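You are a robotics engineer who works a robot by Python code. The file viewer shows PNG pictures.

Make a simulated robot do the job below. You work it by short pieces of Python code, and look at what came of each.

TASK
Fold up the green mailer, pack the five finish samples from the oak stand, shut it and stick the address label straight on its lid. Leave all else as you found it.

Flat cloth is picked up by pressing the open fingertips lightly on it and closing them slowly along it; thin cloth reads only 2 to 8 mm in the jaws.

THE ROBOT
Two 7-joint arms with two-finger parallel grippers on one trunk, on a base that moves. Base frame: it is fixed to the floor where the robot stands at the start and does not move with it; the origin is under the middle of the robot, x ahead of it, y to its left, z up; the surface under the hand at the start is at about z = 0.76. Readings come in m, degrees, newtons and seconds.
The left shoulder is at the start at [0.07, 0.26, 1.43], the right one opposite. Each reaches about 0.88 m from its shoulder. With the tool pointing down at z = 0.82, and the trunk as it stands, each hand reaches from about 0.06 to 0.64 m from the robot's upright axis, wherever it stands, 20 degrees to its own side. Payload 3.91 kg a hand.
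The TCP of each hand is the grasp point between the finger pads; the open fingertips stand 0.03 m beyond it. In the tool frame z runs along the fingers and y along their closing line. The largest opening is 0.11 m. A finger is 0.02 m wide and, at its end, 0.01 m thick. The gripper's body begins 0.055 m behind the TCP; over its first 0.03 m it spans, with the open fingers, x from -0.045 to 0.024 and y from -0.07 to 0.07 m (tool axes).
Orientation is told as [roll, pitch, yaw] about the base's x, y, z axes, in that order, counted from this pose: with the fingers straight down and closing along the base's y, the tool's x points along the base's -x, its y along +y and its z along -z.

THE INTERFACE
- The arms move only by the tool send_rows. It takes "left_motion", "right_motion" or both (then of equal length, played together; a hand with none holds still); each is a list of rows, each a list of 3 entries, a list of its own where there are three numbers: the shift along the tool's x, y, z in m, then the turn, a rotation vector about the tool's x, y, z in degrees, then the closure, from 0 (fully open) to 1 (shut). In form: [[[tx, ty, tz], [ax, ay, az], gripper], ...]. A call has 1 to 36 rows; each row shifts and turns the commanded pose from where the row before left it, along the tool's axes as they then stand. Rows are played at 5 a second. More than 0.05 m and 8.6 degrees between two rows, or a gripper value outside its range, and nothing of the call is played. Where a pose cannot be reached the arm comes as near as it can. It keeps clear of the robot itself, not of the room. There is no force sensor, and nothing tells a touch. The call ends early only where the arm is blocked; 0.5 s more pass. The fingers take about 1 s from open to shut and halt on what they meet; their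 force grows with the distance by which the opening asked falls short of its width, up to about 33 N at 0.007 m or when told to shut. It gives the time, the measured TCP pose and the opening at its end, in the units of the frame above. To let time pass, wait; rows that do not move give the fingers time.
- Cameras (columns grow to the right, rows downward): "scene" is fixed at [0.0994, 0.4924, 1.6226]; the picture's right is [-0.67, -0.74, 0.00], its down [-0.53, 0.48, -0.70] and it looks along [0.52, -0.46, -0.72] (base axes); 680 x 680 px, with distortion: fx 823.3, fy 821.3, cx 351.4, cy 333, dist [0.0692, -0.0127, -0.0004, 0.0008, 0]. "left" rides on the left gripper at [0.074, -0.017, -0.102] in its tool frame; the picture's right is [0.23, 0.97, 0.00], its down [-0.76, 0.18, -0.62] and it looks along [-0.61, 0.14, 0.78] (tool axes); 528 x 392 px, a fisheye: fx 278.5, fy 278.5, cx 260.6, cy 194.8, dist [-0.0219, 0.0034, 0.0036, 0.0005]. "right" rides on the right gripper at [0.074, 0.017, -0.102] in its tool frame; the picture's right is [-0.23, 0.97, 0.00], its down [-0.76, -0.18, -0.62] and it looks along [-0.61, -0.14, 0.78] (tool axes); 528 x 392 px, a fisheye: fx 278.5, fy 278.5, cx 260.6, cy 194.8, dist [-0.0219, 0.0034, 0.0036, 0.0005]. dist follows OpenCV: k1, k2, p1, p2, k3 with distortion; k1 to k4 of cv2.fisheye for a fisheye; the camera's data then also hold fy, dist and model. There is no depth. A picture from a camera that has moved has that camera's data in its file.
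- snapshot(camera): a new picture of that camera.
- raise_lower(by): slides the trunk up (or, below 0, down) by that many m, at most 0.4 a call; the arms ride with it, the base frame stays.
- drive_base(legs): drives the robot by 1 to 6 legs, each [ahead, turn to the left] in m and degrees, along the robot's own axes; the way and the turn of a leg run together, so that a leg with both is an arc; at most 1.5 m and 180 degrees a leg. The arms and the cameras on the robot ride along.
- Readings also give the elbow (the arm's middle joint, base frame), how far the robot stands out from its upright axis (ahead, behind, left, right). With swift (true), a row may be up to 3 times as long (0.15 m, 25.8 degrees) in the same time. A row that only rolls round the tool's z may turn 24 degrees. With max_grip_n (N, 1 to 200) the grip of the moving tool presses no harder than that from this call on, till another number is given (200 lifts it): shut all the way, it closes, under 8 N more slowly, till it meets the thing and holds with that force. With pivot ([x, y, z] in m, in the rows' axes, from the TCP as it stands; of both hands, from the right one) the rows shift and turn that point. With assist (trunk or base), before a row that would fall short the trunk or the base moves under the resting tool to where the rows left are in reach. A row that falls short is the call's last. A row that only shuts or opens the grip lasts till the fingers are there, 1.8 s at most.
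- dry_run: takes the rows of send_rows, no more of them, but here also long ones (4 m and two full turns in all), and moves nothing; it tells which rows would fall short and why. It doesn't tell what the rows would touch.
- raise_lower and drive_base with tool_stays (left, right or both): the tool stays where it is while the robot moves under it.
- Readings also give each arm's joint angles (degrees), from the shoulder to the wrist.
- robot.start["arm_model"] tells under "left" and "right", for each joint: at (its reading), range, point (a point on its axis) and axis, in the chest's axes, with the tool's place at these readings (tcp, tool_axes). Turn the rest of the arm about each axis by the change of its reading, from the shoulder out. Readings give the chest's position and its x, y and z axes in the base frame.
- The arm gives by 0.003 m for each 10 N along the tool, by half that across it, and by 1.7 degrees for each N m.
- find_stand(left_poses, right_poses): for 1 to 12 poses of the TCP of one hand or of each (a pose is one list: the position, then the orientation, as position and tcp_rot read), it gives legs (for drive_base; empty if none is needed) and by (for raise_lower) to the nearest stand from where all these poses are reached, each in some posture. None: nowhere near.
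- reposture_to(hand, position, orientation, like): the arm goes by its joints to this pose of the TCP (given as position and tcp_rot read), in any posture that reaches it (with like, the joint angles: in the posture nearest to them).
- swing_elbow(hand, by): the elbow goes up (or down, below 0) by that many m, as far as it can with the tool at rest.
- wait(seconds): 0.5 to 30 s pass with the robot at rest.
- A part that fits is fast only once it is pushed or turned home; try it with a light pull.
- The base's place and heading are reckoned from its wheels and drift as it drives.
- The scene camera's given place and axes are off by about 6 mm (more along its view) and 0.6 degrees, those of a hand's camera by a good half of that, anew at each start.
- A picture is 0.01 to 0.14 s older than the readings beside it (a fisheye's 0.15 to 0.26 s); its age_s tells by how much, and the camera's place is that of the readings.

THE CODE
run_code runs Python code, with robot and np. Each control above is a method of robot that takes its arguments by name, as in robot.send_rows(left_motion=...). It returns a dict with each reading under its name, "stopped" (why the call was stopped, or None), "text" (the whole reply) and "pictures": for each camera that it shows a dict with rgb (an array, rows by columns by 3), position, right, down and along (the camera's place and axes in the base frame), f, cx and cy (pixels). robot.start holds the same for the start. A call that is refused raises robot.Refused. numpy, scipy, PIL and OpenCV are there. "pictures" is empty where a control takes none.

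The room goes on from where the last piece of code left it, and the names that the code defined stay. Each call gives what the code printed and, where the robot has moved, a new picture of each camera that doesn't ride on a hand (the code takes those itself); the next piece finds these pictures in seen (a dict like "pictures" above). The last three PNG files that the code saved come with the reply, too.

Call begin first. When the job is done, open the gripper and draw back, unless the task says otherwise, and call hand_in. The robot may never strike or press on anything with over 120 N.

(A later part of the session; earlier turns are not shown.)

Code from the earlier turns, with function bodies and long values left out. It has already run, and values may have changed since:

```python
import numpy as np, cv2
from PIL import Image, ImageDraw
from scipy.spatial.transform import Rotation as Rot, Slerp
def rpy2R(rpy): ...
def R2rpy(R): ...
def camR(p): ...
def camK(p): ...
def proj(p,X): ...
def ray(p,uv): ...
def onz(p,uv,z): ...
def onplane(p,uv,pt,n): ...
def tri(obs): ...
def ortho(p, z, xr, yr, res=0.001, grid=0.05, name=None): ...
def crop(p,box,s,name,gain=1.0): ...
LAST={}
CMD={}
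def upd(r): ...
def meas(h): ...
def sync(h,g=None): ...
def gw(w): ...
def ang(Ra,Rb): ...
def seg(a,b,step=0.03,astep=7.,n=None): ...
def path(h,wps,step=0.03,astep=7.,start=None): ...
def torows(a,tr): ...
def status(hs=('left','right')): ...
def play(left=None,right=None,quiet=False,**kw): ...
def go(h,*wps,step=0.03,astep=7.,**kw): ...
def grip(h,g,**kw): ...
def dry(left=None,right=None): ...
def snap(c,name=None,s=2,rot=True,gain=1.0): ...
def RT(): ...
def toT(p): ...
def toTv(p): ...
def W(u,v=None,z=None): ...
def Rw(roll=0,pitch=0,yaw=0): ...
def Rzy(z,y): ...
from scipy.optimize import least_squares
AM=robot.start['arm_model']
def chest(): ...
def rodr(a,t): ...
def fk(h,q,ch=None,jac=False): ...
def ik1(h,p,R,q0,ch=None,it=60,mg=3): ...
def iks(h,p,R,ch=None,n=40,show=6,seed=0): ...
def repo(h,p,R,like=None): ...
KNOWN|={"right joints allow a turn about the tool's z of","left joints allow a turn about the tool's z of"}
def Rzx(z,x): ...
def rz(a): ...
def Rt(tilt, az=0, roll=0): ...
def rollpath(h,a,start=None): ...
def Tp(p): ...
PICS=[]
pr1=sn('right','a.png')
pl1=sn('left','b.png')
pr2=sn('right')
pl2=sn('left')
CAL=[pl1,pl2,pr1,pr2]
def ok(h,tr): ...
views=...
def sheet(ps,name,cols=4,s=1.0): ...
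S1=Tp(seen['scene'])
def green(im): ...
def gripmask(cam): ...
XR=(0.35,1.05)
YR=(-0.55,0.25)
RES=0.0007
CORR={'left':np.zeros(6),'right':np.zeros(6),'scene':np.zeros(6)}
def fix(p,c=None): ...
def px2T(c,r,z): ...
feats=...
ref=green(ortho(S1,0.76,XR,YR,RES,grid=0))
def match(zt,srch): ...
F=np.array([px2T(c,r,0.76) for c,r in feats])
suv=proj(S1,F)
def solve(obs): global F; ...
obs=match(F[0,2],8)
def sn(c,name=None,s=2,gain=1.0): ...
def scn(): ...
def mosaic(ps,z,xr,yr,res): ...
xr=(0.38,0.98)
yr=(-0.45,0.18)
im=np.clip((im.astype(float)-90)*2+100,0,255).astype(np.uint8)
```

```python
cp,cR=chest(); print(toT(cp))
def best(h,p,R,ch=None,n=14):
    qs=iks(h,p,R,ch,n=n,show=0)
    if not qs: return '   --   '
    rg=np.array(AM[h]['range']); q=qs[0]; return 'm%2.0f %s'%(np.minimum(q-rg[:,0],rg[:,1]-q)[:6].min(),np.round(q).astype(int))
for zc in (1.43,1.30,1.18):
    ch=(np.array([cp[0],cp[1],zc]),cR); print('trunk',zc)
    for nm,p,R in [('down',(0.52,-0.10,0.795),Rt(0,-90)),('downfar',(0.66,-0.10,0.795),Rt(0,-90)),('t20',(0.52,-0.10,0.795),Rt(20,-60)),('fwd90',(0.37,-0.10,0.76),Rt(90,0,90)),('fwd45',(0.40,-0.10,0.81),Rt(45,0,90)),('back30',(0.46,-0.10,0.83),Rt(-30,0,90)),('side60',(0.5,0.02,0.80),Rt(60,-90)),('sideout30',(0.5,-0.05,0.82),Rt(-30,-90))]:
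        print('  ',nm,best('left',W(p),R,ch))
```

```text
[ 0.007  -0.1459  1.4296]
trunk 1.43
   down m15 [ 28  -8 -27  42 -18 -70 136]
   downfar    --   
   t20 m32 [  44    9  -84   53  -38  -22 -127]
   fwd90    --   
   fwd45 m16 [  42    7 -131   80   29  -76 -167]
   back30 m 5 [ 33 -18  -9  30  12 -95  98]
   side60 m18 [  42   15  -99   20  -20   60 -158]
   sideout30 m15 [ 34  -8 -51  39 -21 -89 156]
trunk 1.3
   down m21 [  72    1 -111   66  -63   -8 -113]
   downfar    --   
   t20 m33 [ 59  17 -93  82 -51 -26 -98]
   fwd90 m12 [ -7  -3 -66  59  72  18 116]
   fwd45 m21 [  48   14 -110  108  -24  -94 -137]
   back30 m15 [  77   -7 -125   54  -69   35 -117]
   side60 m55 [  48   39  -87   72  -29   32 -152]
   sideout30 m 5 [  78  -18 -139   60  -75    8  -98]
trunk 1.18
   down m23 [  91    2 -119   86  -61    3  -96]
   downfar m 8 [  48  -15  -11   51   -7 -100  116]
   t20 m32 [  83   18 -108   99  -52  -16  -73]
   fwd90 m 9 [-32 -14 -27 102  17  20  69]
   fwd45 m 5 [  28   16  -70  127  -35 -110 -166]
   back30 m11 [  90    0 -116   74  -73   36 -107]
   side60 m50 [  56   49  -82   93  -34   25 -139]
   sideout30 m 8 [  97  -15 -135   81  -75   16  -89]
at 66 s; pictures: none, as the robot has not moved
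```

```python
def trunk(by,**kw):
    r=robot.raise_lower(by=by,**kw); upd(r)
    if r['stopped']: print('STOP',r['stopped'])
    sync('left'); sync('right'); print('chest',toT(LAST['chest position']))
def tipP(tip,R,off=(0,0,0.03)): return W(tip)-R@np.array(off)
def tip(h,off=(0,0,0.03)):
    p,R=meas(h); return toT(p+R@np.array(off))
go('right',(W(0.42,-0.38,1.05),Rt(55,20)),quiet=True)
go('left',(W(0.48,0.05,1.05),Rt(50,-30),1.0),quiet=True)
trunk(-0.13)
R=Rt(0,-90)
tr=path('left',[(tipP((0.53,-0.08,0.82),R),R,1.0),(tipP((0.53,-0.08,0.78),R),R,1.0)])
if ok('left',tr):
    play(left=tr)
    for z in np.arange(0.772,0.7555,-0.002):
        go('left',(tipP((0.53,-0.08,z),R),R),quiet=True); print('%.3f'%z,tip('left'),'%.4f'%(tip('left')[2]-z))
        if tip('left')[2]-z>0.003: break
pl=sn('left','a.png');pr=sn('right','b.png')
```

```text
chest [ 0.0074 -0.1476  1.3018]
left meas [ 0.5286 -0.0809  0.8107] err [-0.0014 -0.0009  0.0007] ang 0.3 w 0.0 q [72.0, 4.6, -107.2, 68.5, -66.5, -9.9, -115.2] elb [0.441  0.1078 1.1742]
0.772 [ 0.5281 -0.0824  0.7737] 0.0017
0.770 [ 0.5274 -0.082   0.7721] 0.0021
0.768 [ 0.5287 -0.0814  0.7679] -0.0001
0.766 [ 0.5292 -0.081   0.7653] -0.0007
0.764 [ 0.528  -0.0818  0.7641] 0.0001
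0.762 [ 0.5289 -0.0804  0.7635] 0.0015
0.760 [ 0.5287 -0.0802  0.7634] 0.0034
at 77 s; pictures: scene, a.png, b.png
```

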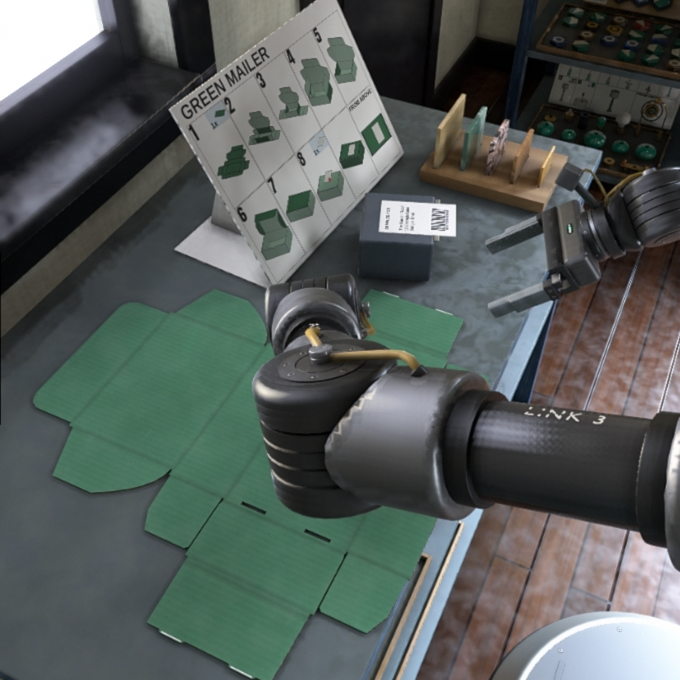

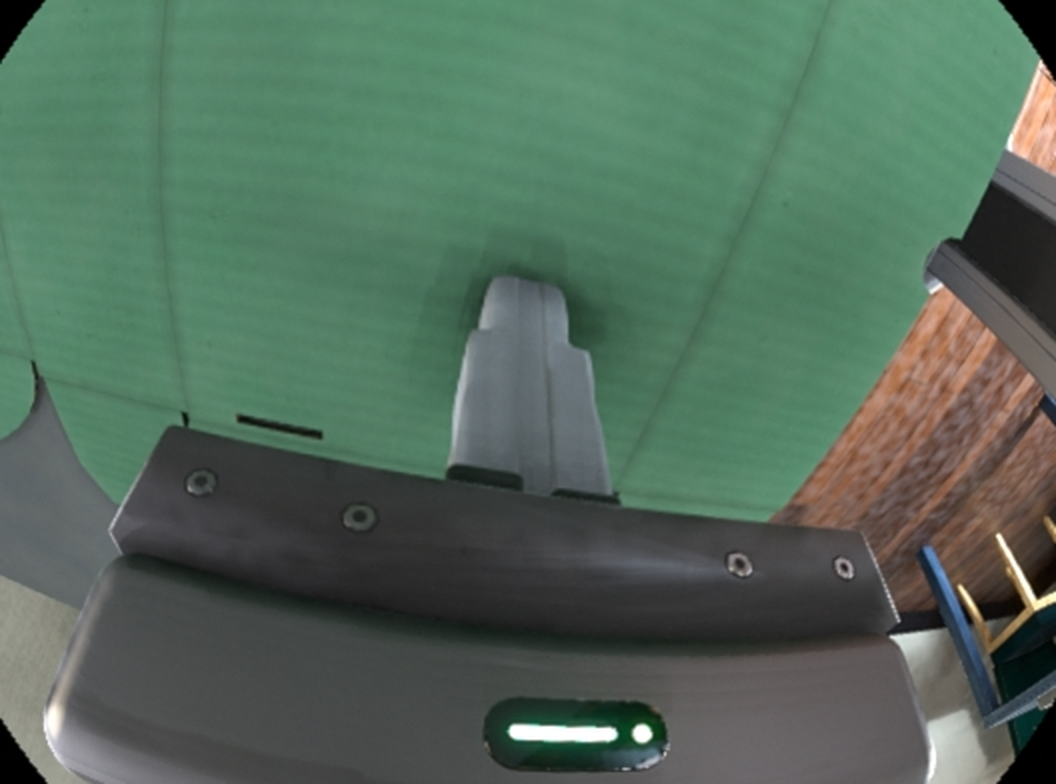

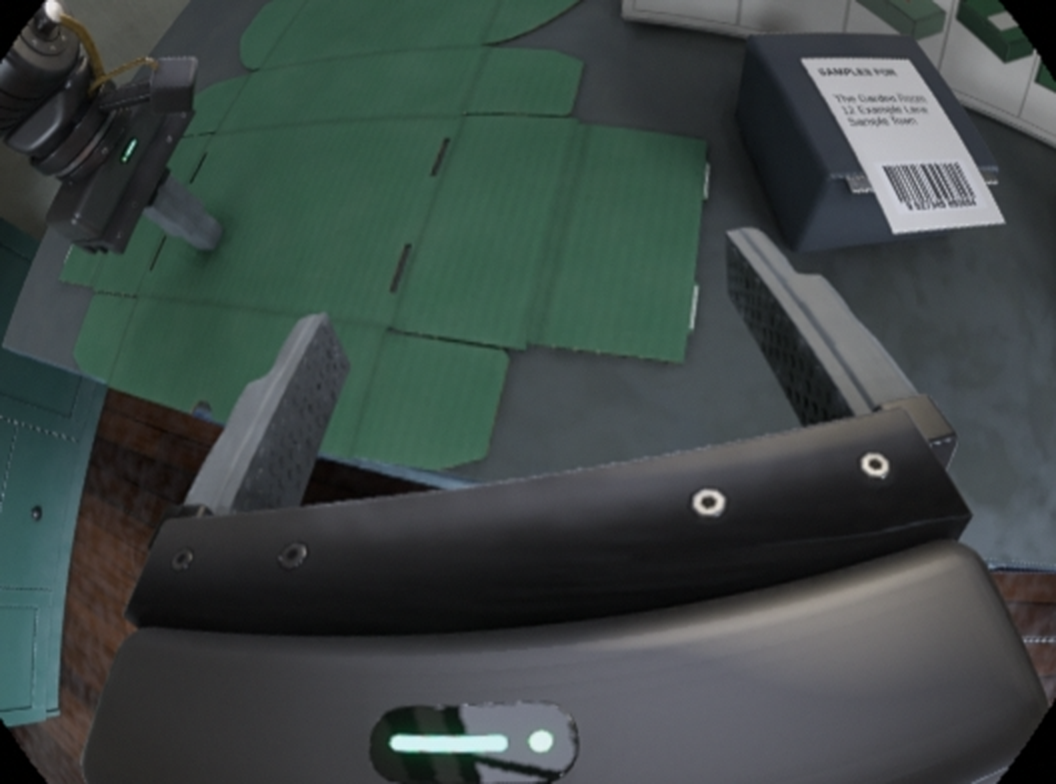

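```python
lib5=r'''
ZB=0.7632
def Tm(R=np.eye(3),t=(0,0,0)):
    M=np.eye(4); M[:3,:3]=R; M[:3,3]=t; return M
def hinge(t,az,a):
    # child frame: x outward from the crease, y along it, z the inner face's normal
    return Tm(rz(az)@Rot.from_euler('y',-a,degrees=True).as_matrix(),t)
ANG=['F','B','FL','FR','BL','BR','L','R','L1','R1','L2','R2','lid','tuck','DL','DR']
BOX=dict(u=0.554,v=-0.137,yaw=-0.3,z=ZB,pitch=0.,roll=0.,**{k:0. for k in ANG})
def frames(s):
    T={}; T['base']=Tm(rz(s['yaw'])@Rot.from_euler('yx',[s['pitch'],s['roll']],degrees=True).as_matrix(),(s['u'],s['v'],s['z']))
    T['F']=T['base']@hinge((-0.0815,0,0),180,s['F']); T['B']=T['base']@hinge((0.0815,0,0),0,s['B'])
    T['FL']=T['F']@hinge((0,-0.122,0),-90,s['FL']); T['FR']=T['F']@hinge((0,0.122,0),90,s['FR'])
    T['BL']=T['B']@hinge((0,0.122,0),90,s['BL']); T['BR']=T['B']@hinge((0,-0.122,0),-90,s['BR'])
    for k,sg in (('L',1),('R',-1)):
        T[k]=T['base']@hinge((0,0.125*sg,0),90*sg,s[k]); T[k+'1']=T[k]@hinge((0.0775,0,0),0,s[k+'1']); T[k+'2']=T[k+'1']@hinge((0.008,0,0),0,s[k+'2'])
    T['lid']=T['B']@hinge((0.0785,0,0),0,s['lid']); T['tuck']=T['lid']@hinge((0.158,0,0),0,s['tuck'])
    T['DL']=T['lid']@hinge((0,0.114,0),90,s['DL']); T['DR']=T['lid']@hinge((0,-0.114,0),-90,s['DR'])
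    return T
def rect(x,y): return [(0,-y),(x,-y),(x,y),(0,y)]
ear=[(0,0.002),(0.076,0.002),(0.076,0.060),(0.053,0.072),(0,0.076)]
dust=[(0,0.001),(0.015,0.005),(0.030,0.014),(0.047,0.031),(0.070,0.068),(0.070,0.128),(0,0.151)]
mir=lambda P:[(x,-y) for x,y in P]
inner=[(0,-0.077),(0.077,-0.0745),(0.077,0.0745),(0,0.077)]
POLY={'base':[(-0.0815,-0.125),(0.0815,-0.125),(0.0815,0.125),(-0.0815,0.125)],'F':rect(0.077,0.122),'B':rect(0.0785,0.122),'FL':ear,'FR':mir(ear),'BL':mir(ear),'BR':ear,
'L':rect(0.0775,0.0815),'R':rect(0.0775,0.0815),'L1':rect(0.008,0.077),'R1':rect(0.008,0.077),'L2':inner,'R2':inner,'lid':rect(0.158,0.114),
'tuck':[(0,-0.109),(0.055,-0.109),(0.069,-0.103),(0.0745,-0.089),(0.0745,0.089),(0.069,0.103),(0.055,0.109),(0,0.109)],'DL':mir(dust),'DR':dust}
def pt(s,k,x,y,z=0): return (frames(s)[k]@np.array([x,y,z,1.]))[:3]
def polys(s):
    T=frames(s); return {k:(np.c_[np.array(P),np.zeros(len(P)),np.ones(len(P))]@T[k].T)[:,:3] for k,P in POLY.items()}
def overlay(p,s=None,name=None,sc=2,box=None,gain=1.0,keys=None,pts=None):
    s=s or BOX; im=cv2.resize(np.clip(p['rgb']*float(gain),0,255).astype(np.uint8),None,fx=sc,fy=sc,interpolation=cv2.INTER_CUBIC)
    def dr(P,col):
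        Q=np.concatenate([np.linspace(P[i],P[(i+1)%len(P)],14) for i in range(len(P))])
        good=((Q-p['position'])@p['along'])/np.linalg.norm(Q-p['position'],axis=1)>0.3
        uv=(proj(p,Q)+0.5)*sc-0.5
        for i in range(len(uv)-1):
            if good[i] and good[i+1]: cv2.line(im,tuple(np.round(uv[i]*8).astype(int)),tuple(np.round(uv[i+1]*8).astype(int)),col,1,cv2.LINE_AA,3)
    for k,P in polys(s).items():
        if keys is None or k in keys: dr(P,(255,60,60) if k in('F','B','L','R','base','lid') else (255,230,0))
    if keys is None or 'base' in keys:
        for a in (-0.043,0.043):
            for b in (-0.119,0.119): dr(np.array([pt(s,'base',a-0.0165,b),pt(s,'base',a+0.0165,b)]),(0,255,255))
    for X in (pts if pts is not None else []):
        cv2.circle(im,tuple(np.round((proj(p,X)[0]+0.5)*sc-0.5).astype(int)),4,(255,0,255),1)
    if box: im=im[int(box[1]*sc):int(box[3]*sc),int(box[0]*sc):int(box[2]*sc)]
    if name: Image.fromarray(im).save(name)
    return im
def fitpts(obs,free,s=None,w=0.02):
    # obs: (picture, panel, x, y, (col,row))
    s=dict(s or BOX); sc=np.array([0.001 if k in('u','v','z') else 1. for k in free]); x0=np.array([s[k] for k in free])
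    def res(x):
        t=dict(s); t.update(zip(free,x0+x*sc)); T=frames(t)
        return np.r_[np.concatenate([proj(p,(T[k]@[a,b,0,1])[:3])[0]-uv for p,k,a,b,uv in obs]),w*x]
    r=least_squares(res,np.zeros(len(free))); s.update(zip(free,x0+r.x*sc))
    print({k:round(float(s[k]),4) for k in free},'res',np.round(r.fun[:2*len(obs)],1)); return s
'''
open('lib5.py','w').write(lib5); exec(lib5)
R=Rt(0,0)
go('left',(tipP((0.53,-0.08,0.80),Rt(0,-90)),None),quiet=True)
tr=path('left',[(tipP((0.53,-0.137,0.80),R),R,0.0)],astep=8)
if ok('left',tr):
    play(left=tr)
    go('left',(tipP((0.53,-0.137,0.77),R),R),quiet=True)
    go('left',(tipP((0.53,-0.137,0.7605),R),R),step=0.004); print(tip('left'))
    go('left',(tipP((0.468,-0.077,0.7605),R),R),step=0.01); print(tip('left'))
pl=sn('left');pr=sn('right')
BOX.update(u=0.492,v=-0.077)
overlay(pl,name='a.png');overlay(pr,name='b.png');
```

```text
left meas [ 0.5279 -0.1391  0.8309] err [-0.0021 -0.0021  0.0009] ang 0.4 w 0.1098 q [70.3, -2.5, -99.7, 61.0, -72.7, -12.7, -26.1] elb [0.4318 0.0636 1.1687]
left meas [ 0.5267 -0.1377  0.7924] err [-0.0033 -0.0007  0.0019] ang 0.4 w 0.1098 q [67.0, -4.6, -102.3, 53.5, -68.2, -12.2, -31.3] elb [0.4229 0.0468 1.15  ]
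[ 0.5265 -0.1377  0.7624]
left meas [ 0.4657 -0.0796  0.7921] err [-0.0023 -0.0026  0.0016] ang 0.1 w 0.1099 q [64.9, 9.0, -100.8, 80.7, -71.2, -22.0, -19.2] elb [0.4212 0.1406 1.1357]
[ 0.4657 -0.0796  0.7621]
at 86 s; pictures: scene, a.png, b.png
```

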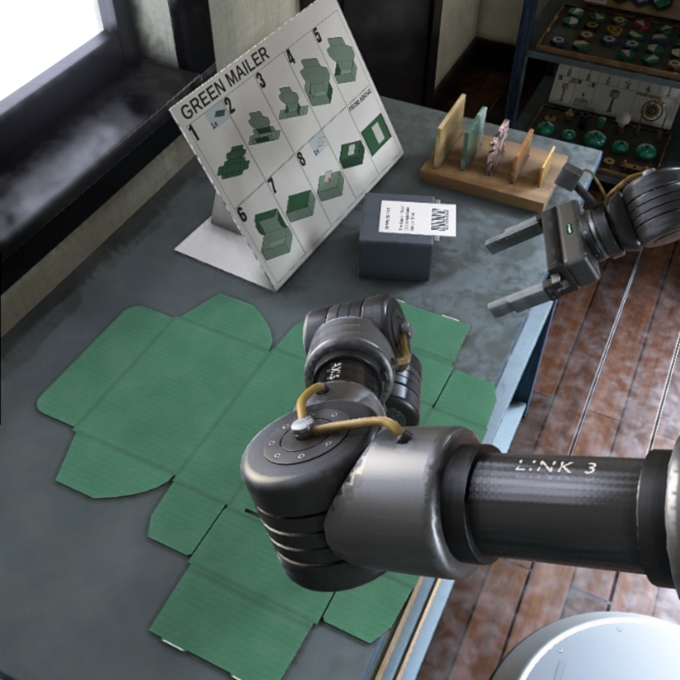

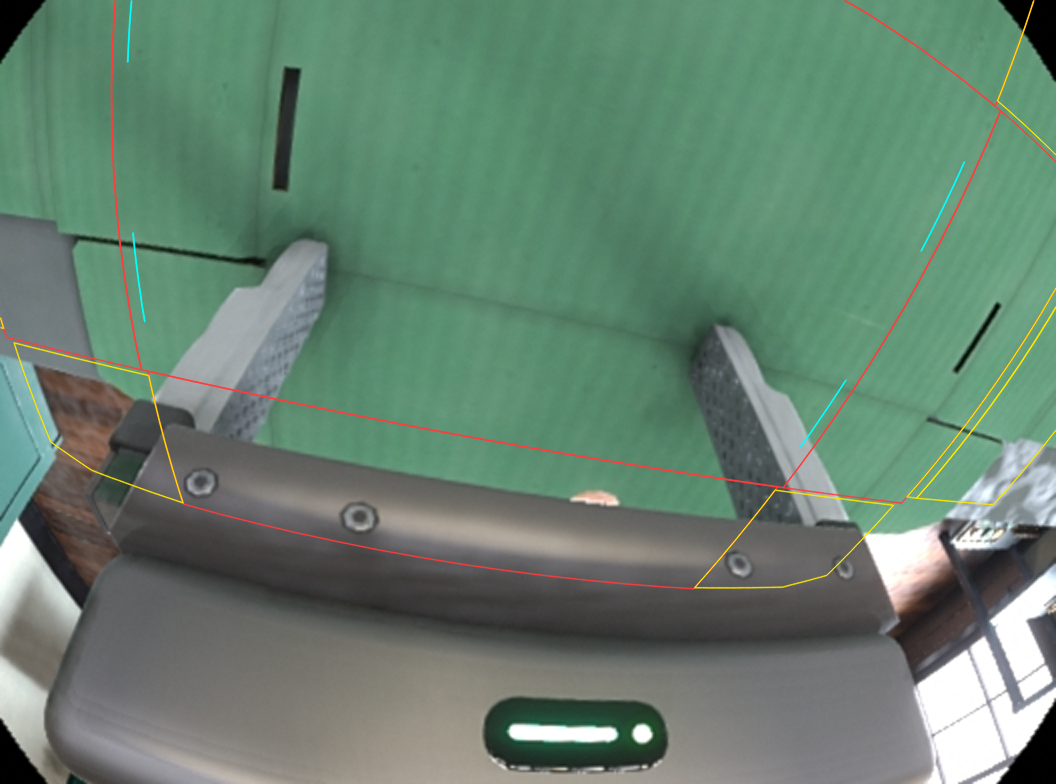

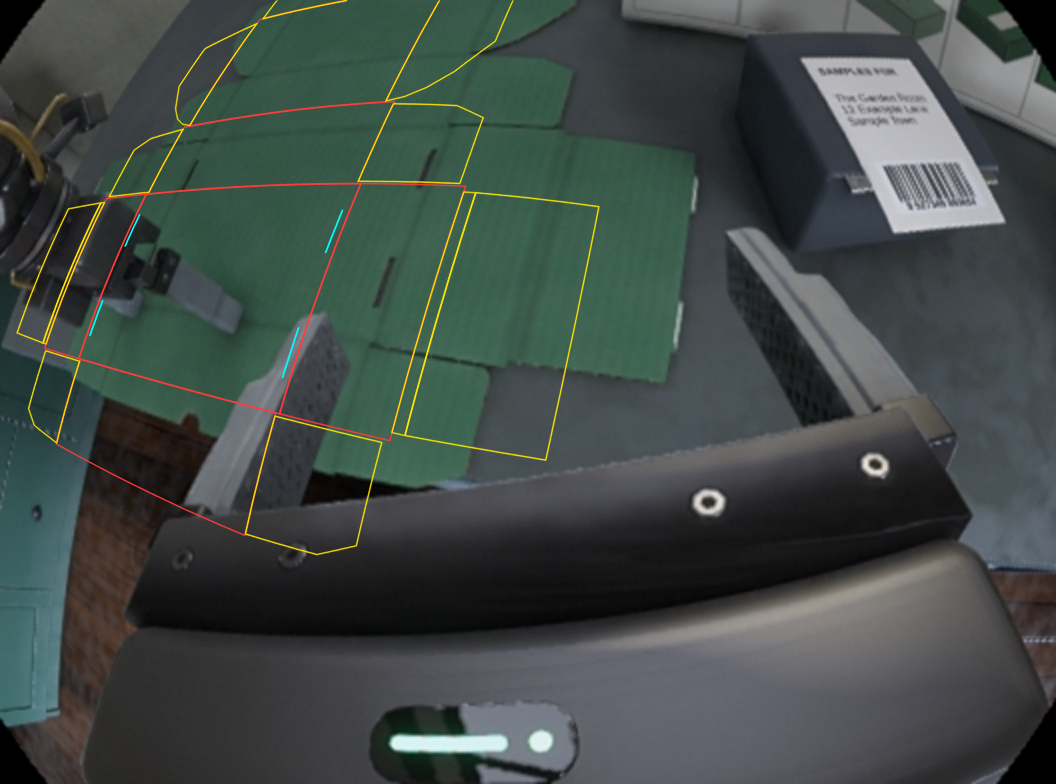

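```python
print(onz(pl,[[143,64],[489,169]],ZB))
R=Rt(0,0)
go('left',(tipP((0.468,-0.077,0.78),R),R),(tipP((0.53,-0.125,0.78),R),R),quiet=True)
go('left',(tipP((0.53,-0.125,0.757),R),R),step=0.005); print(tip('left'))
pa=sn('left')
go('left',(tipP((0.505,-0.100,0.757),R),R),step=0.004); print(tip('left'))
pl=sn('left')
sheet([pa,pl],'a.png',2,1.3)
```

```text
[[ 0.5022 -0.0102  0.7632]
 [ 0.4986 -0.2495  0.7632]]
left meas [ 0.5266 -0.1268  0.792 ] err [-0.0034 -0.0018  0.005 ] ang 0.3 w 0.1102 q [68.2, -3.0, -105.1, 56.6, -66.7, -10.7, -29.3] elb [0.4273 0.0574 1.1537]
[ 0.5266 -0.1269  0.762 ]
left meas [ 0.5053 -0.1011  0.7928] err [ 0.0003 -0.0011  0.0058] ang 0.2 w 0.1094 q [67.7, 3.1, -104.1, 68.3, -67.5, -15.2, -24.5] elb [0.4311 0.101  1.1492]
[ 0.5053 -0.1011  0.7628]
at 90 s; pictures: scene, a.png
```

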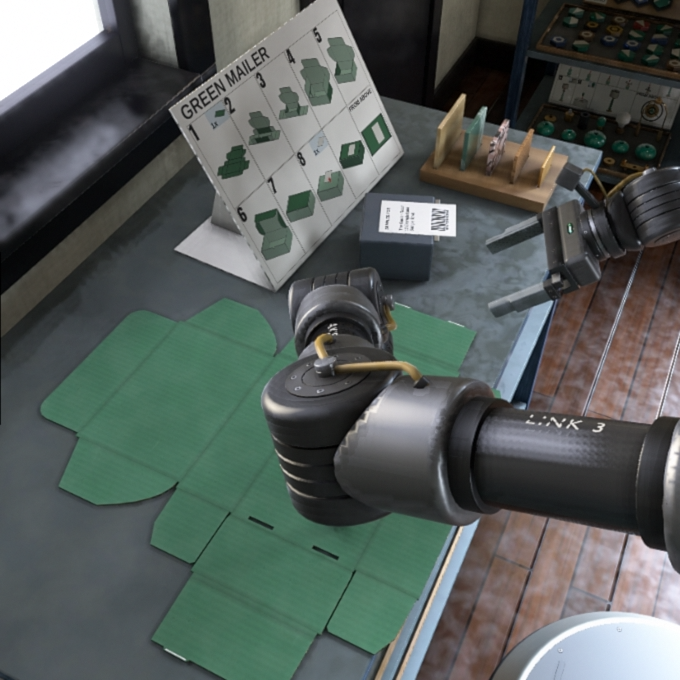

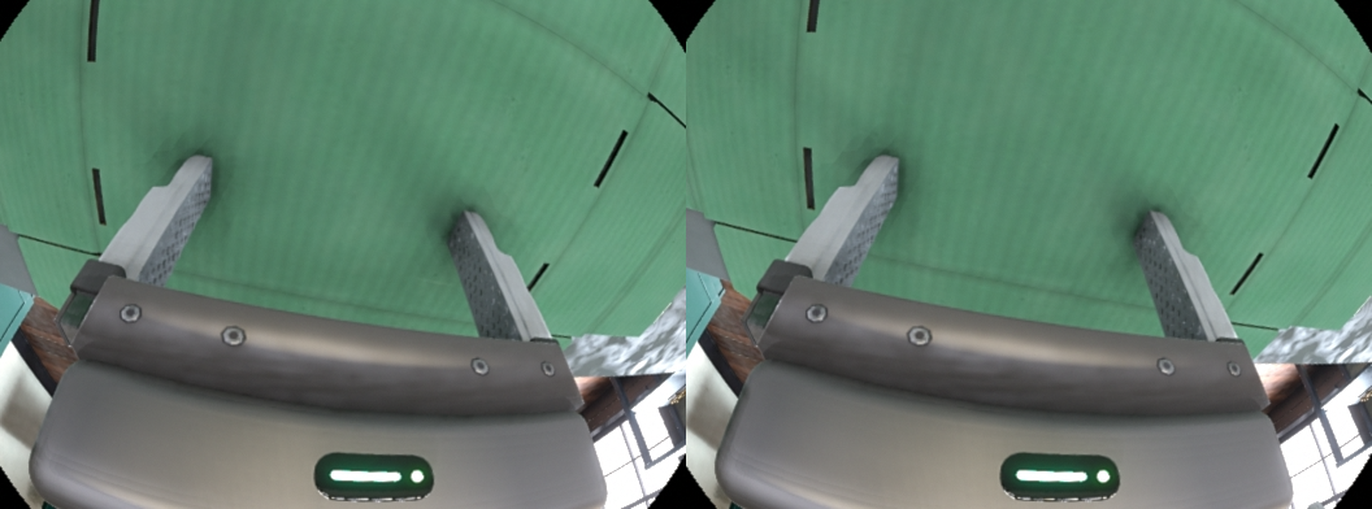

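```python
go('left',(tipP((0.505,-0.100,0.80),R),R),quiet=True)
R=Rt(35,-40)
go('left',(tipP((0.48,0.0,0.90),R),R),quiet=True)
pl=sn('left');pr=sn('right')
lib6=r'''
def darkblob(p,uv,r=14):
    g=p['rgb'][...,1].astype(float); c,rw=np.round(uv).astype(int)
    if c<r or rw<r or c>g.shape[1]-r or rw>g.shape[0]-r: return None
    w=g[rw-r:rw+r+1,c-r:c+r+1]; d=np.clip(np.median(w)*0.8-w,0,None); yy,xx=np.mgrid[-r:r+1,-r:r+1]
    return np.array([c+(d*xx).sum()/d.sum(),rw+(d*yy).sum()/d.sum()]) if d.sum()>0 else None
def render(s,p,sc=1.0,keys=None):
    h,w=p['rgb'].shape[:2]; m=np.zeros((int(h*sc),int(w*sc)),np.uint8)
    for k,P in polys(s).items():
        if keys and k not in keys: continue
        Q=np.concatenate([np.linspace(P[i],P[(i+1)%len(P)],7)[:-1] for i in range(len(P))])
        cv2.fillPoly(m,[np.round(np.clip(((proj(p,Q)+0.5)*sc-0.5),-2000,2000)*16).astype(np.int32)],255,cv2.LINE_AA,4)
    return m.astype(np.float32)/255
def rotabout(pose,c,axis,a):
    Rm=Rot.from_rotvec(W(axis)/np.linalg.norm(axis)*np.radians(a)).as_matrix(); c=W(c)
    return [c+Rm@(pose[0]-c),Rm@pose[1],pose[2]]
def ikpath(h,tr,q0=None,ch=None,show=True):
    q=np.array(LAST[h+'_joint angles'] if q0 is None else q0,float); rg=np.array(AM[h]['range']); out=[]
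    for i,(p,R,g) in enumerate(tr):
        q,o=ik1(h,p,R,q,ch); out.append((q,o))
        if show and (i%max(1,len(tr)//6)==0 or i==len(tr)-1 or not o): print(i,o,np.round(q),np.round(toT(fk(h,q,ch)[2][3]),2))
    return out
'''
open('lib6.py','w').write(lib6); exec(lib6)
BOX.update(u=0.530,v=-0.115)
overlay(pl,name='a.png');overlay(pr,name='b.png');
for az in (20,40):
  for roll in (90,-90):
    R=Rt(90,az,roll); P=[tipP((0.355,-0.14,ZB),R),R,0]
    print(az,roll)
    for a in (0,45,90,130):
        Q=rotabout(P,(0.4105,0,ZB),(0,1,0),a); print('  ',a,best('right',Q[0],Q[1]))
```

```text
20 90
   0 m26 [-16   3 -55  74  39  28 -82]
   45 m31 [  2  14 -75 113  52 -52 -77]
   90 m15 [ 56  14 -84  99 -69 -28  72]
   130 m 4 [  47  -16   39   13  -77 -111   -3]
20 -90
   0 m28 [-12   5 -65  72  49  25 104]
   45 m23 [ 11  16 -88 112  61 -55 109]
   90 m28 [  78    9 -119  103  -41  -17  -95]
   130 m15 [  71   -8 -124   41  -59   53 -118]
40 90
   0 m41 [ -5  18 -69  79  32  24 -73]
   45 m32 [  34   29 -110  112   35  -38  -24]
   90 m33 [  67   24 -114  103  -22  -13   62]
   130 m11 [  74    7 -136   65   -6   48   97]
40 -90
   0 m25 [  9  18 -98  74  59  14 123]
   45 m32 [  36   28 -114  112   38  -39  158]
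   90 m42 [  53   27  -90  102  -40  -16 -127]
   130 m27 [  62    9  -99   53  -57   39 -121]
at 94 s; pictures: scene, a.png, b.png
```

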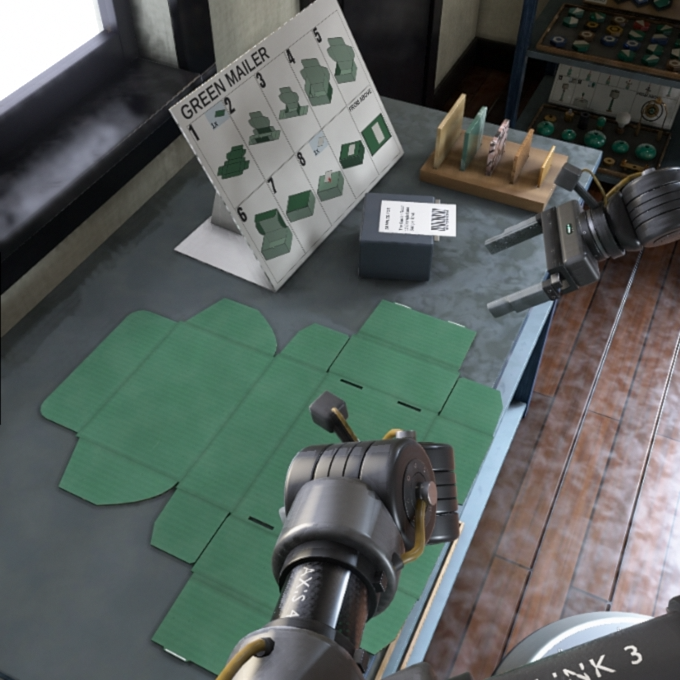

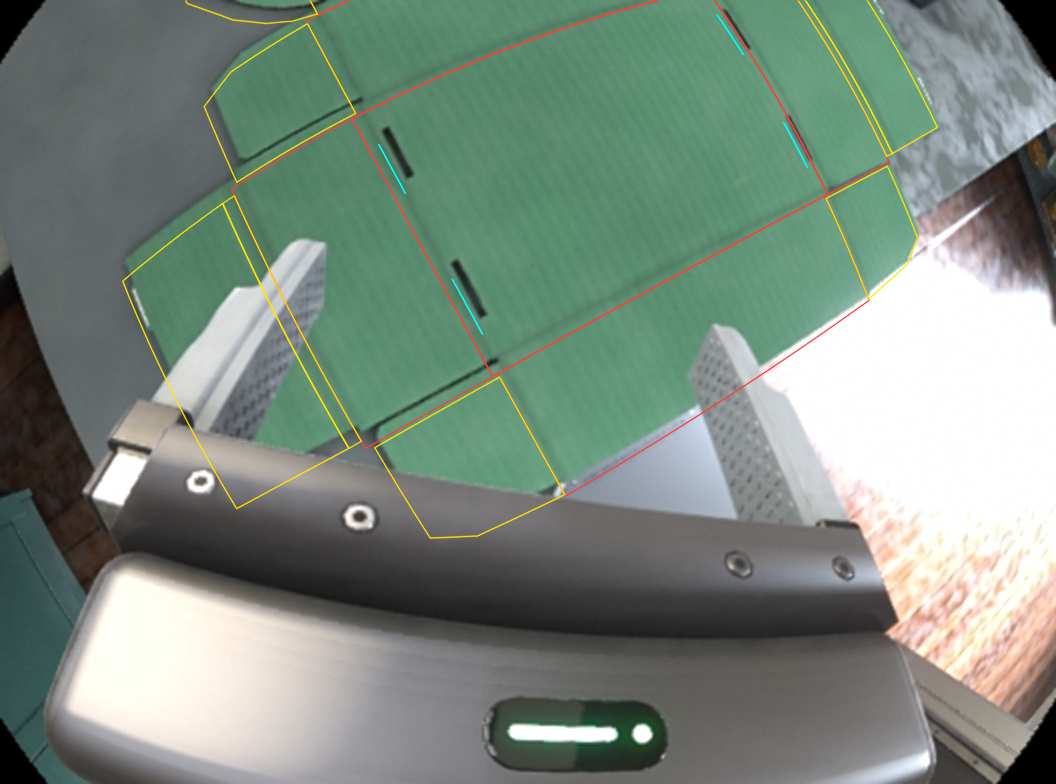

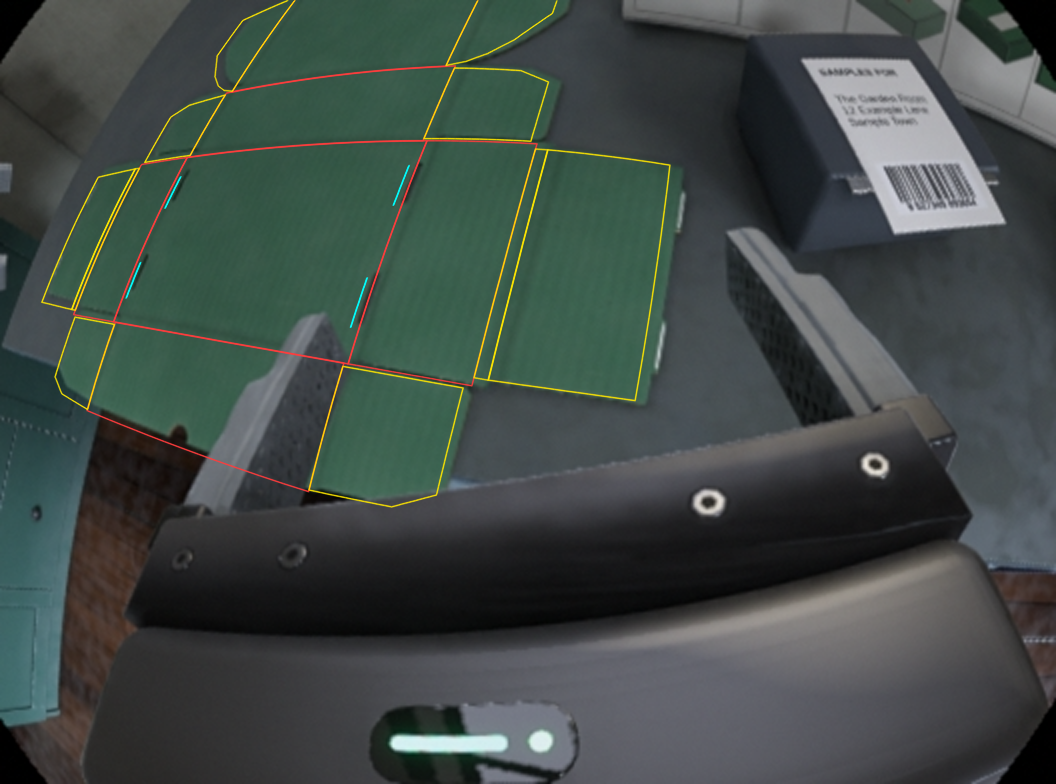

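```python
obs=[(pl,'base',0.043,0.119,darkblob(pl,(199,76))),(pl,'base',-0.043,0.119,darkblob(pl,(234,144),18)),(pl,'base',-0.043,-0.119,darkblob(pl,(400,69))),(pr,'base',-0.043,-0.119,darkblob(pr,(183,150))),(pr,'base',0.043,-0.119,darkblob(pr,(206,91)))]
BOX=fitpts(obs,['u','v','yaw'])
eU=BOX['u']-0.1585
R=Rt(90,35,90)
tr=path('right',[(tipP((0.34,-0.30,0.86),Rt(70,30,45)),Rt(70,30,45),0.6),(tipP((eU-0.04,-0.21,ZB),R),R,0.7)])
if ok('right',tr): play(right=tr)
pr=sn('right','a.png'); pl=sn('left','b.png')
```

```text
{'u': 0.5355, 'v': -0.1213, 'yaw': -1.442} res [-0.  -0.6  0.5  0.4 -0.3  0.6 -0.2 -0.1 -0.  -0.6]
right meas [ 0.3106 -0.2288  0.76  ] err [-0.0018 -0.0015 -0.0032] ang 0.3 w 0.0338 q [6.5, 24.4, -100.6, 77.2, 67.6, 14.2, -54.6] elb [ 0.1086 -0.5373  0.9455]
at 98 s; pictures: scene, a.png, b.png
```

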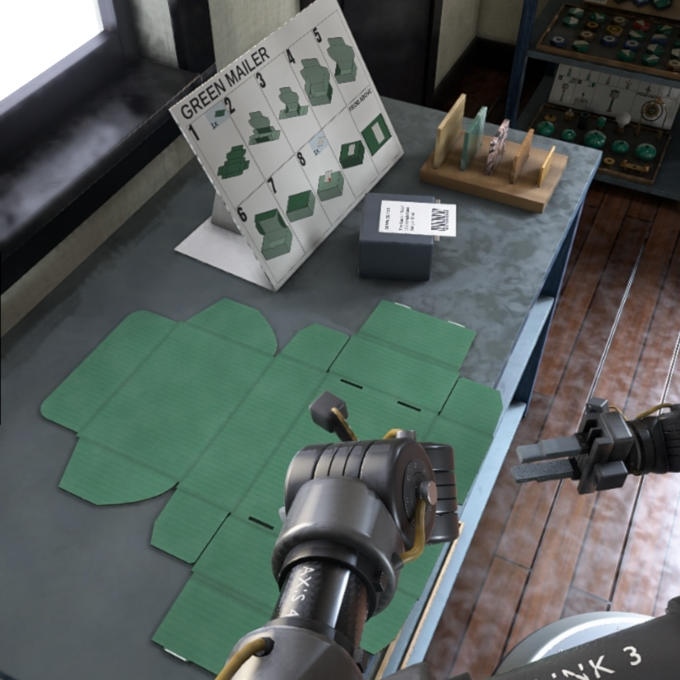

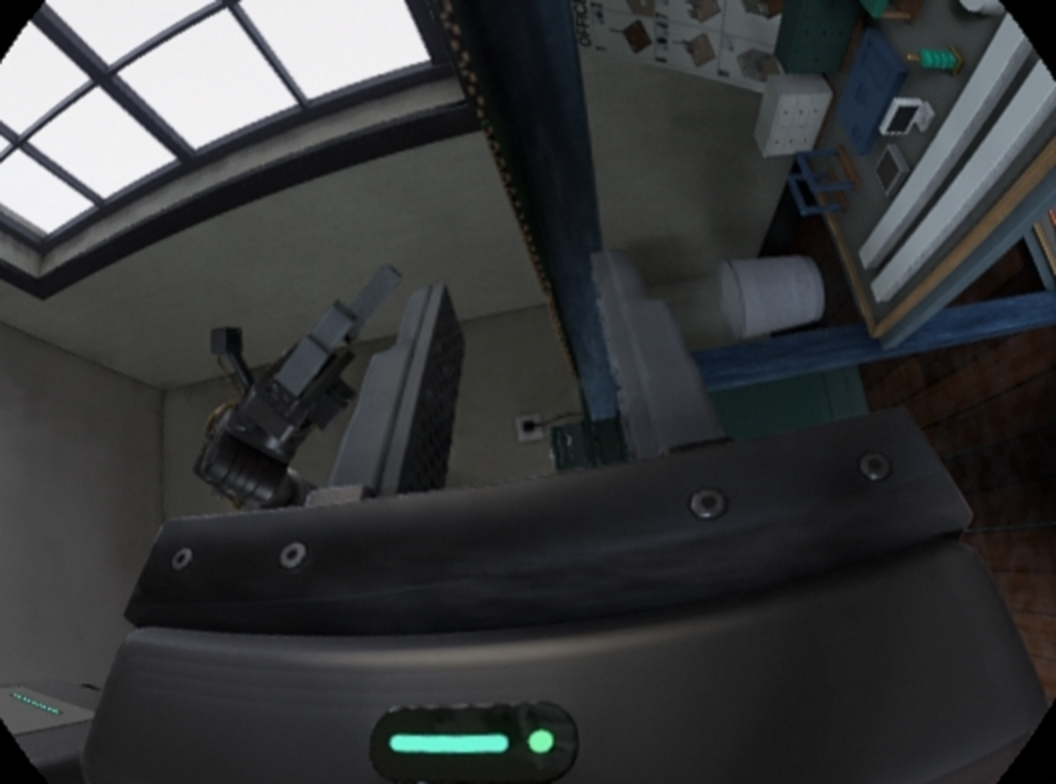

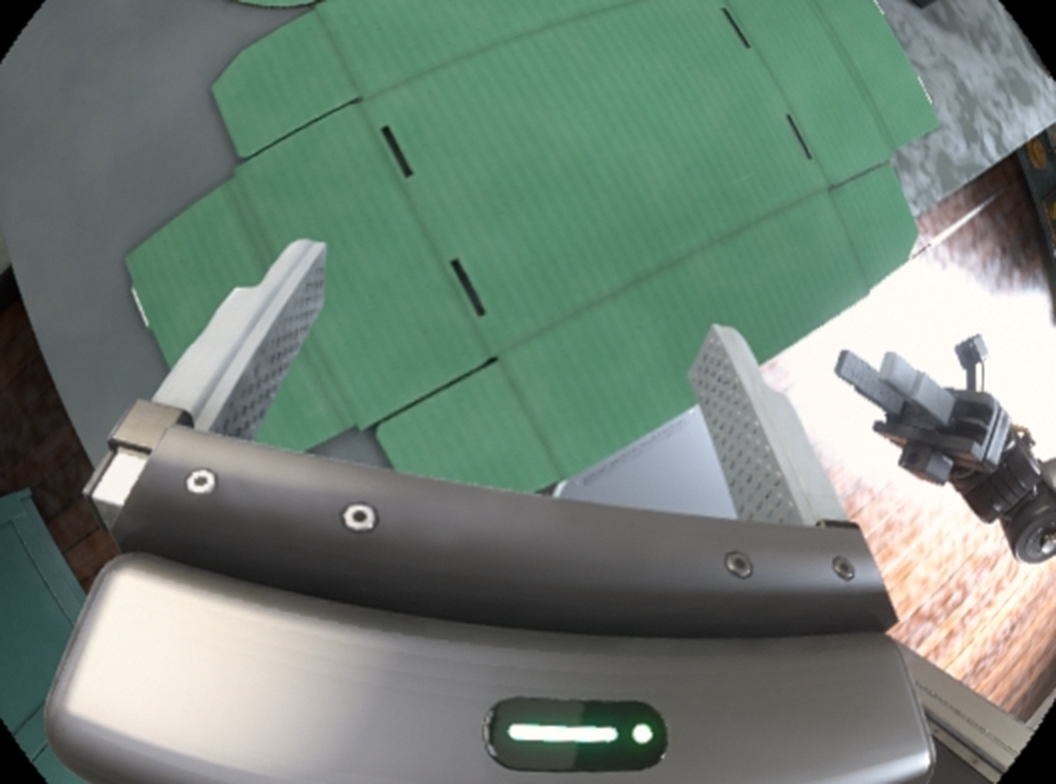

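```python
R=Rt(90,35,90)
go('right',(tipP((eU+0.013,-0.175,ZB-0.0005),R),R,0.7),step=0.015)
grip('right',1.0)
def carry(pose,s0,s1):
    A=frames(s1)['base']@np.linalg.inv(frames(s0)['base'])
    return [W(A[:3,:3]@toT(pose[0])+A[:3,3]),RT()@A[:3,:3]@RT().T@pose[1],pose[2]]
S=dict(BOX); S.update(u=0.492,v=-0.077,yaw=0.)
go('right',carry(CMD['right'],BOX,S),step=0.008)
BOX=S
pl=sn('left'); overlay(pl,name='a.png'); pr=sn('right','b.png')
```

```text
right meas [ 0.3638 -0.1938  0.7626] err [-0.0016 -0.0015 -0.0001] ang 0.3 w 0.0338 q [10.6, 19.7, -97.6, 73.4, 62.3, 11.2, -53.4] elb [ 0.1379 -0.5082  0.9389]
right meas [ 0.3635 -0.1935  0.7621] err [-0.0019 -0.0013 -0.0006] ang 0.4 w 0.0023 q [10.6, 19.8, -97.7, 73.7, 62.2, 11.1, -53.5] elb [ 0.1392 -0.5105  0.9399]
right meas [ 0.3214 -0.1524  0.763 ] err [-0.0024 -0.0002  0.0003] ang 0.1 w 0.0023 q [6.8, 15.5, -98.6, 72.6, 63.6, 12.0, -58.0] elb [ 0.113  -0.4814  0.9296]
at 103 s; pictures: scene, a.png, b.png
```

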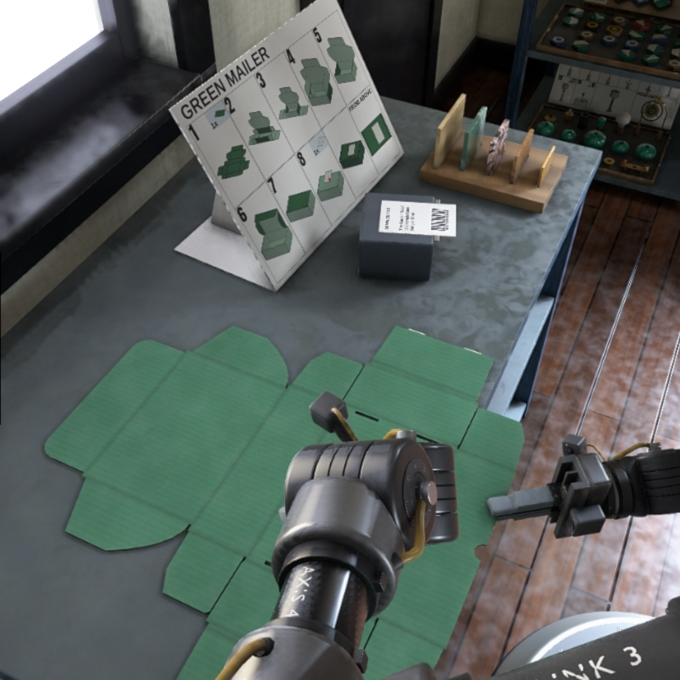

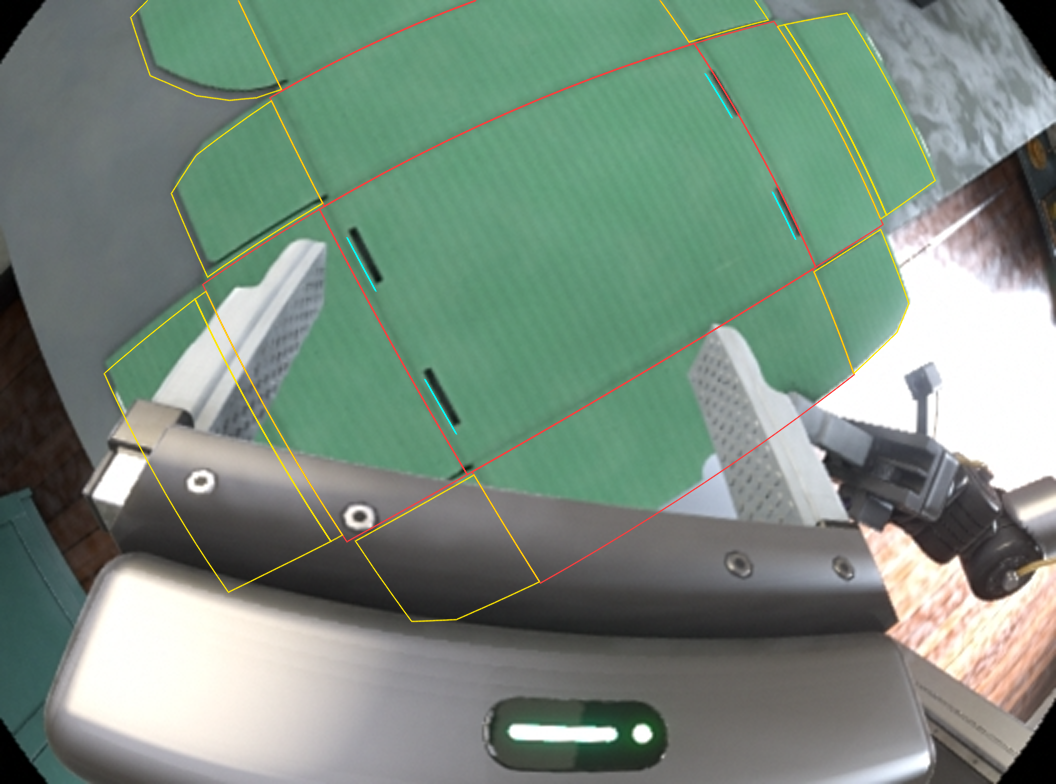

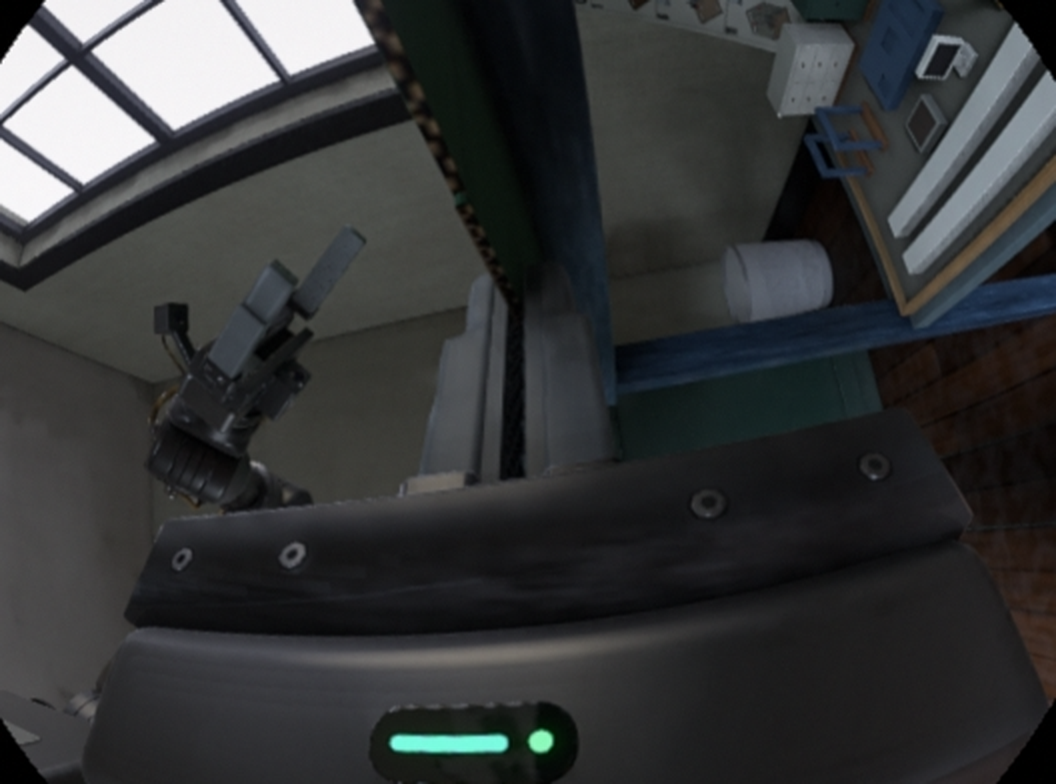

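```python
obs=[(pl,'base',0.043,0.119,darkblob(pl,(183,127),18)),(pl,'base',-0.043,0.119,darkblob(pl,(221,199),18)),(pl,'base',-0.043,-0.119,darkblob(pl,(395,107))),(pl,'base',0.043,-0.119,darkblob(pl,(362,47)))]
BOX=fitpts(obs,['u','v','yaw'])
def arc(pose,s,k,a0,a1,da=5,zoff=-0.001):
    T=frames(s)[k]; c=(T@[0,0,zoff,1])[:3]; ax=-T[:3,1]; n=max(1,int(np.ceil(abs(a1-a0)/da)))
    return [rotabout(pose,c,ax,(a1-a0)*i/n) for i in range(1,n+1)]
P0=list(CMD['right'])
play(right=arc(P0,BOX,'F',0,40))
BOX['F']=40
pl=sn('left'); overlay(pl,name='a.png'); pr=sn('right'); overlay(pr,name='b.png');
```

```text
{'u': 0.4942, 'v': -0.081, 'yaw': -0.5936} res [-0.2 -0.8  0.7  0.5 -0.3  0.4 -0.5  0.1]
right meas [ 0.344  -0.1554  0.8193] err [-0.0007 -0.003   0.    ] ang 0.9 w 0.0028 q [18.7, 27.7, -96.0, 111.9, 39.4, -36.5, -44.2] elb [ 0.1824 -0.5574  0.9707]
at 105 s; pictures: scene, a.png, b.png
```

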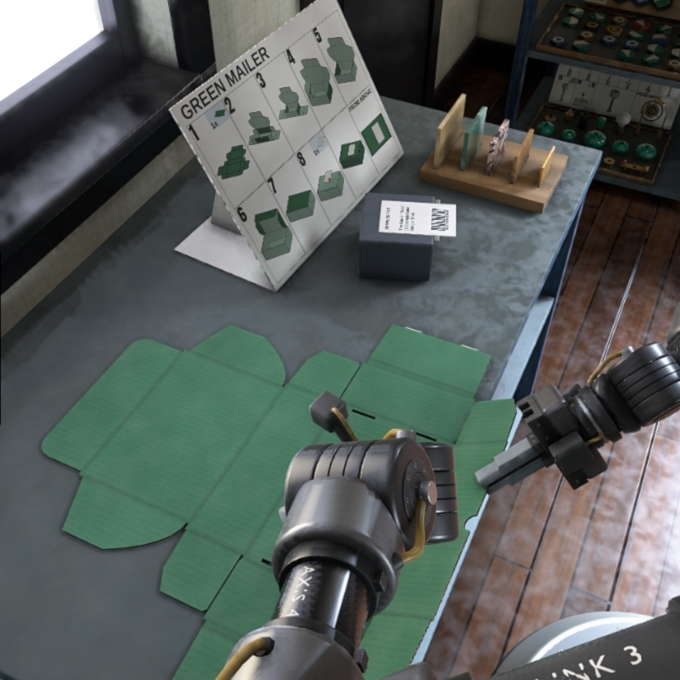

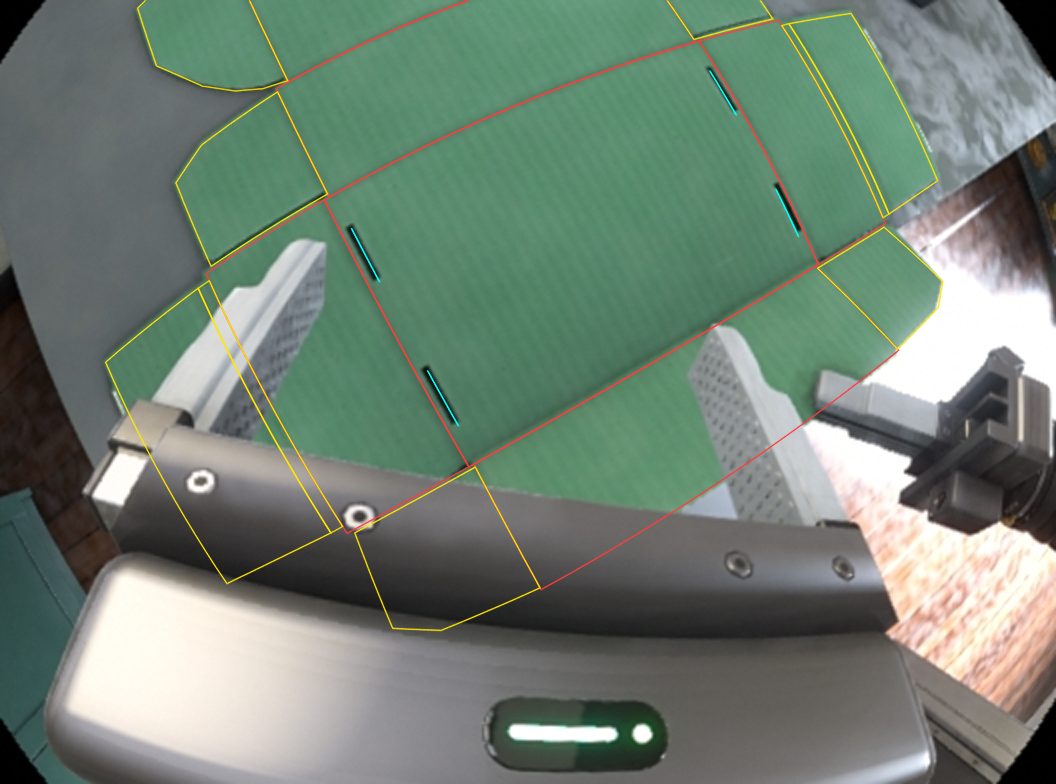

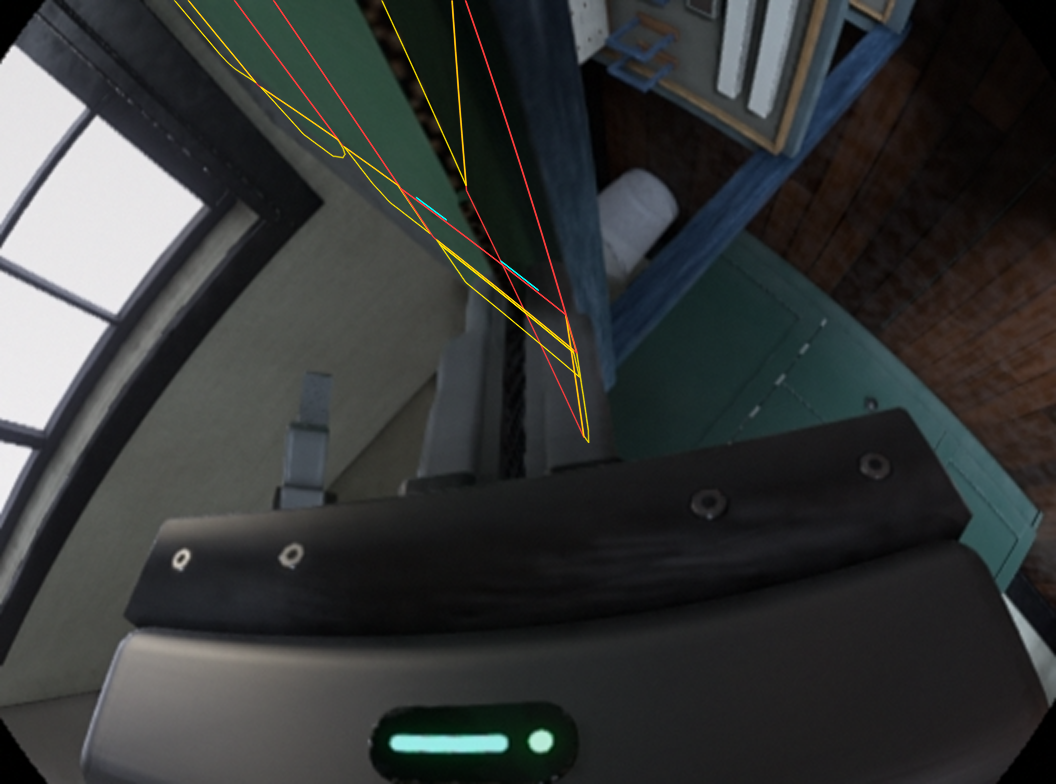

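```python
grip('right',0.2)
def wait(t): upd(robot.wait(seconds=t))
pl=sn('left'); wait(3); pl2=sn('left'); pr=sn('right')
a=overlay(pl,dict(BOX,F=20),box=(300,60,528,260),sc=3); b=overlay(pl2,dict(BOX,F=20),box=(300,60,528,260),sc=3)
sheet([a,b],'a.png',2); overlay(pr,dict(BOX,F=20),name='b.png',gain=1.5);
```

```text
right meas [ 0.3436 -0.1548  0.8193] err [-0.0011 -0.0024  0.    ] ang 0.4 w 0.0878 q [19.8, 27.7, -97.2, 111.8, 39.6, -37.1, -42.9] elb [ 0.1885 -0.5561  0.9679]
at 109 s; pictures: scene, a.png, b.png
```

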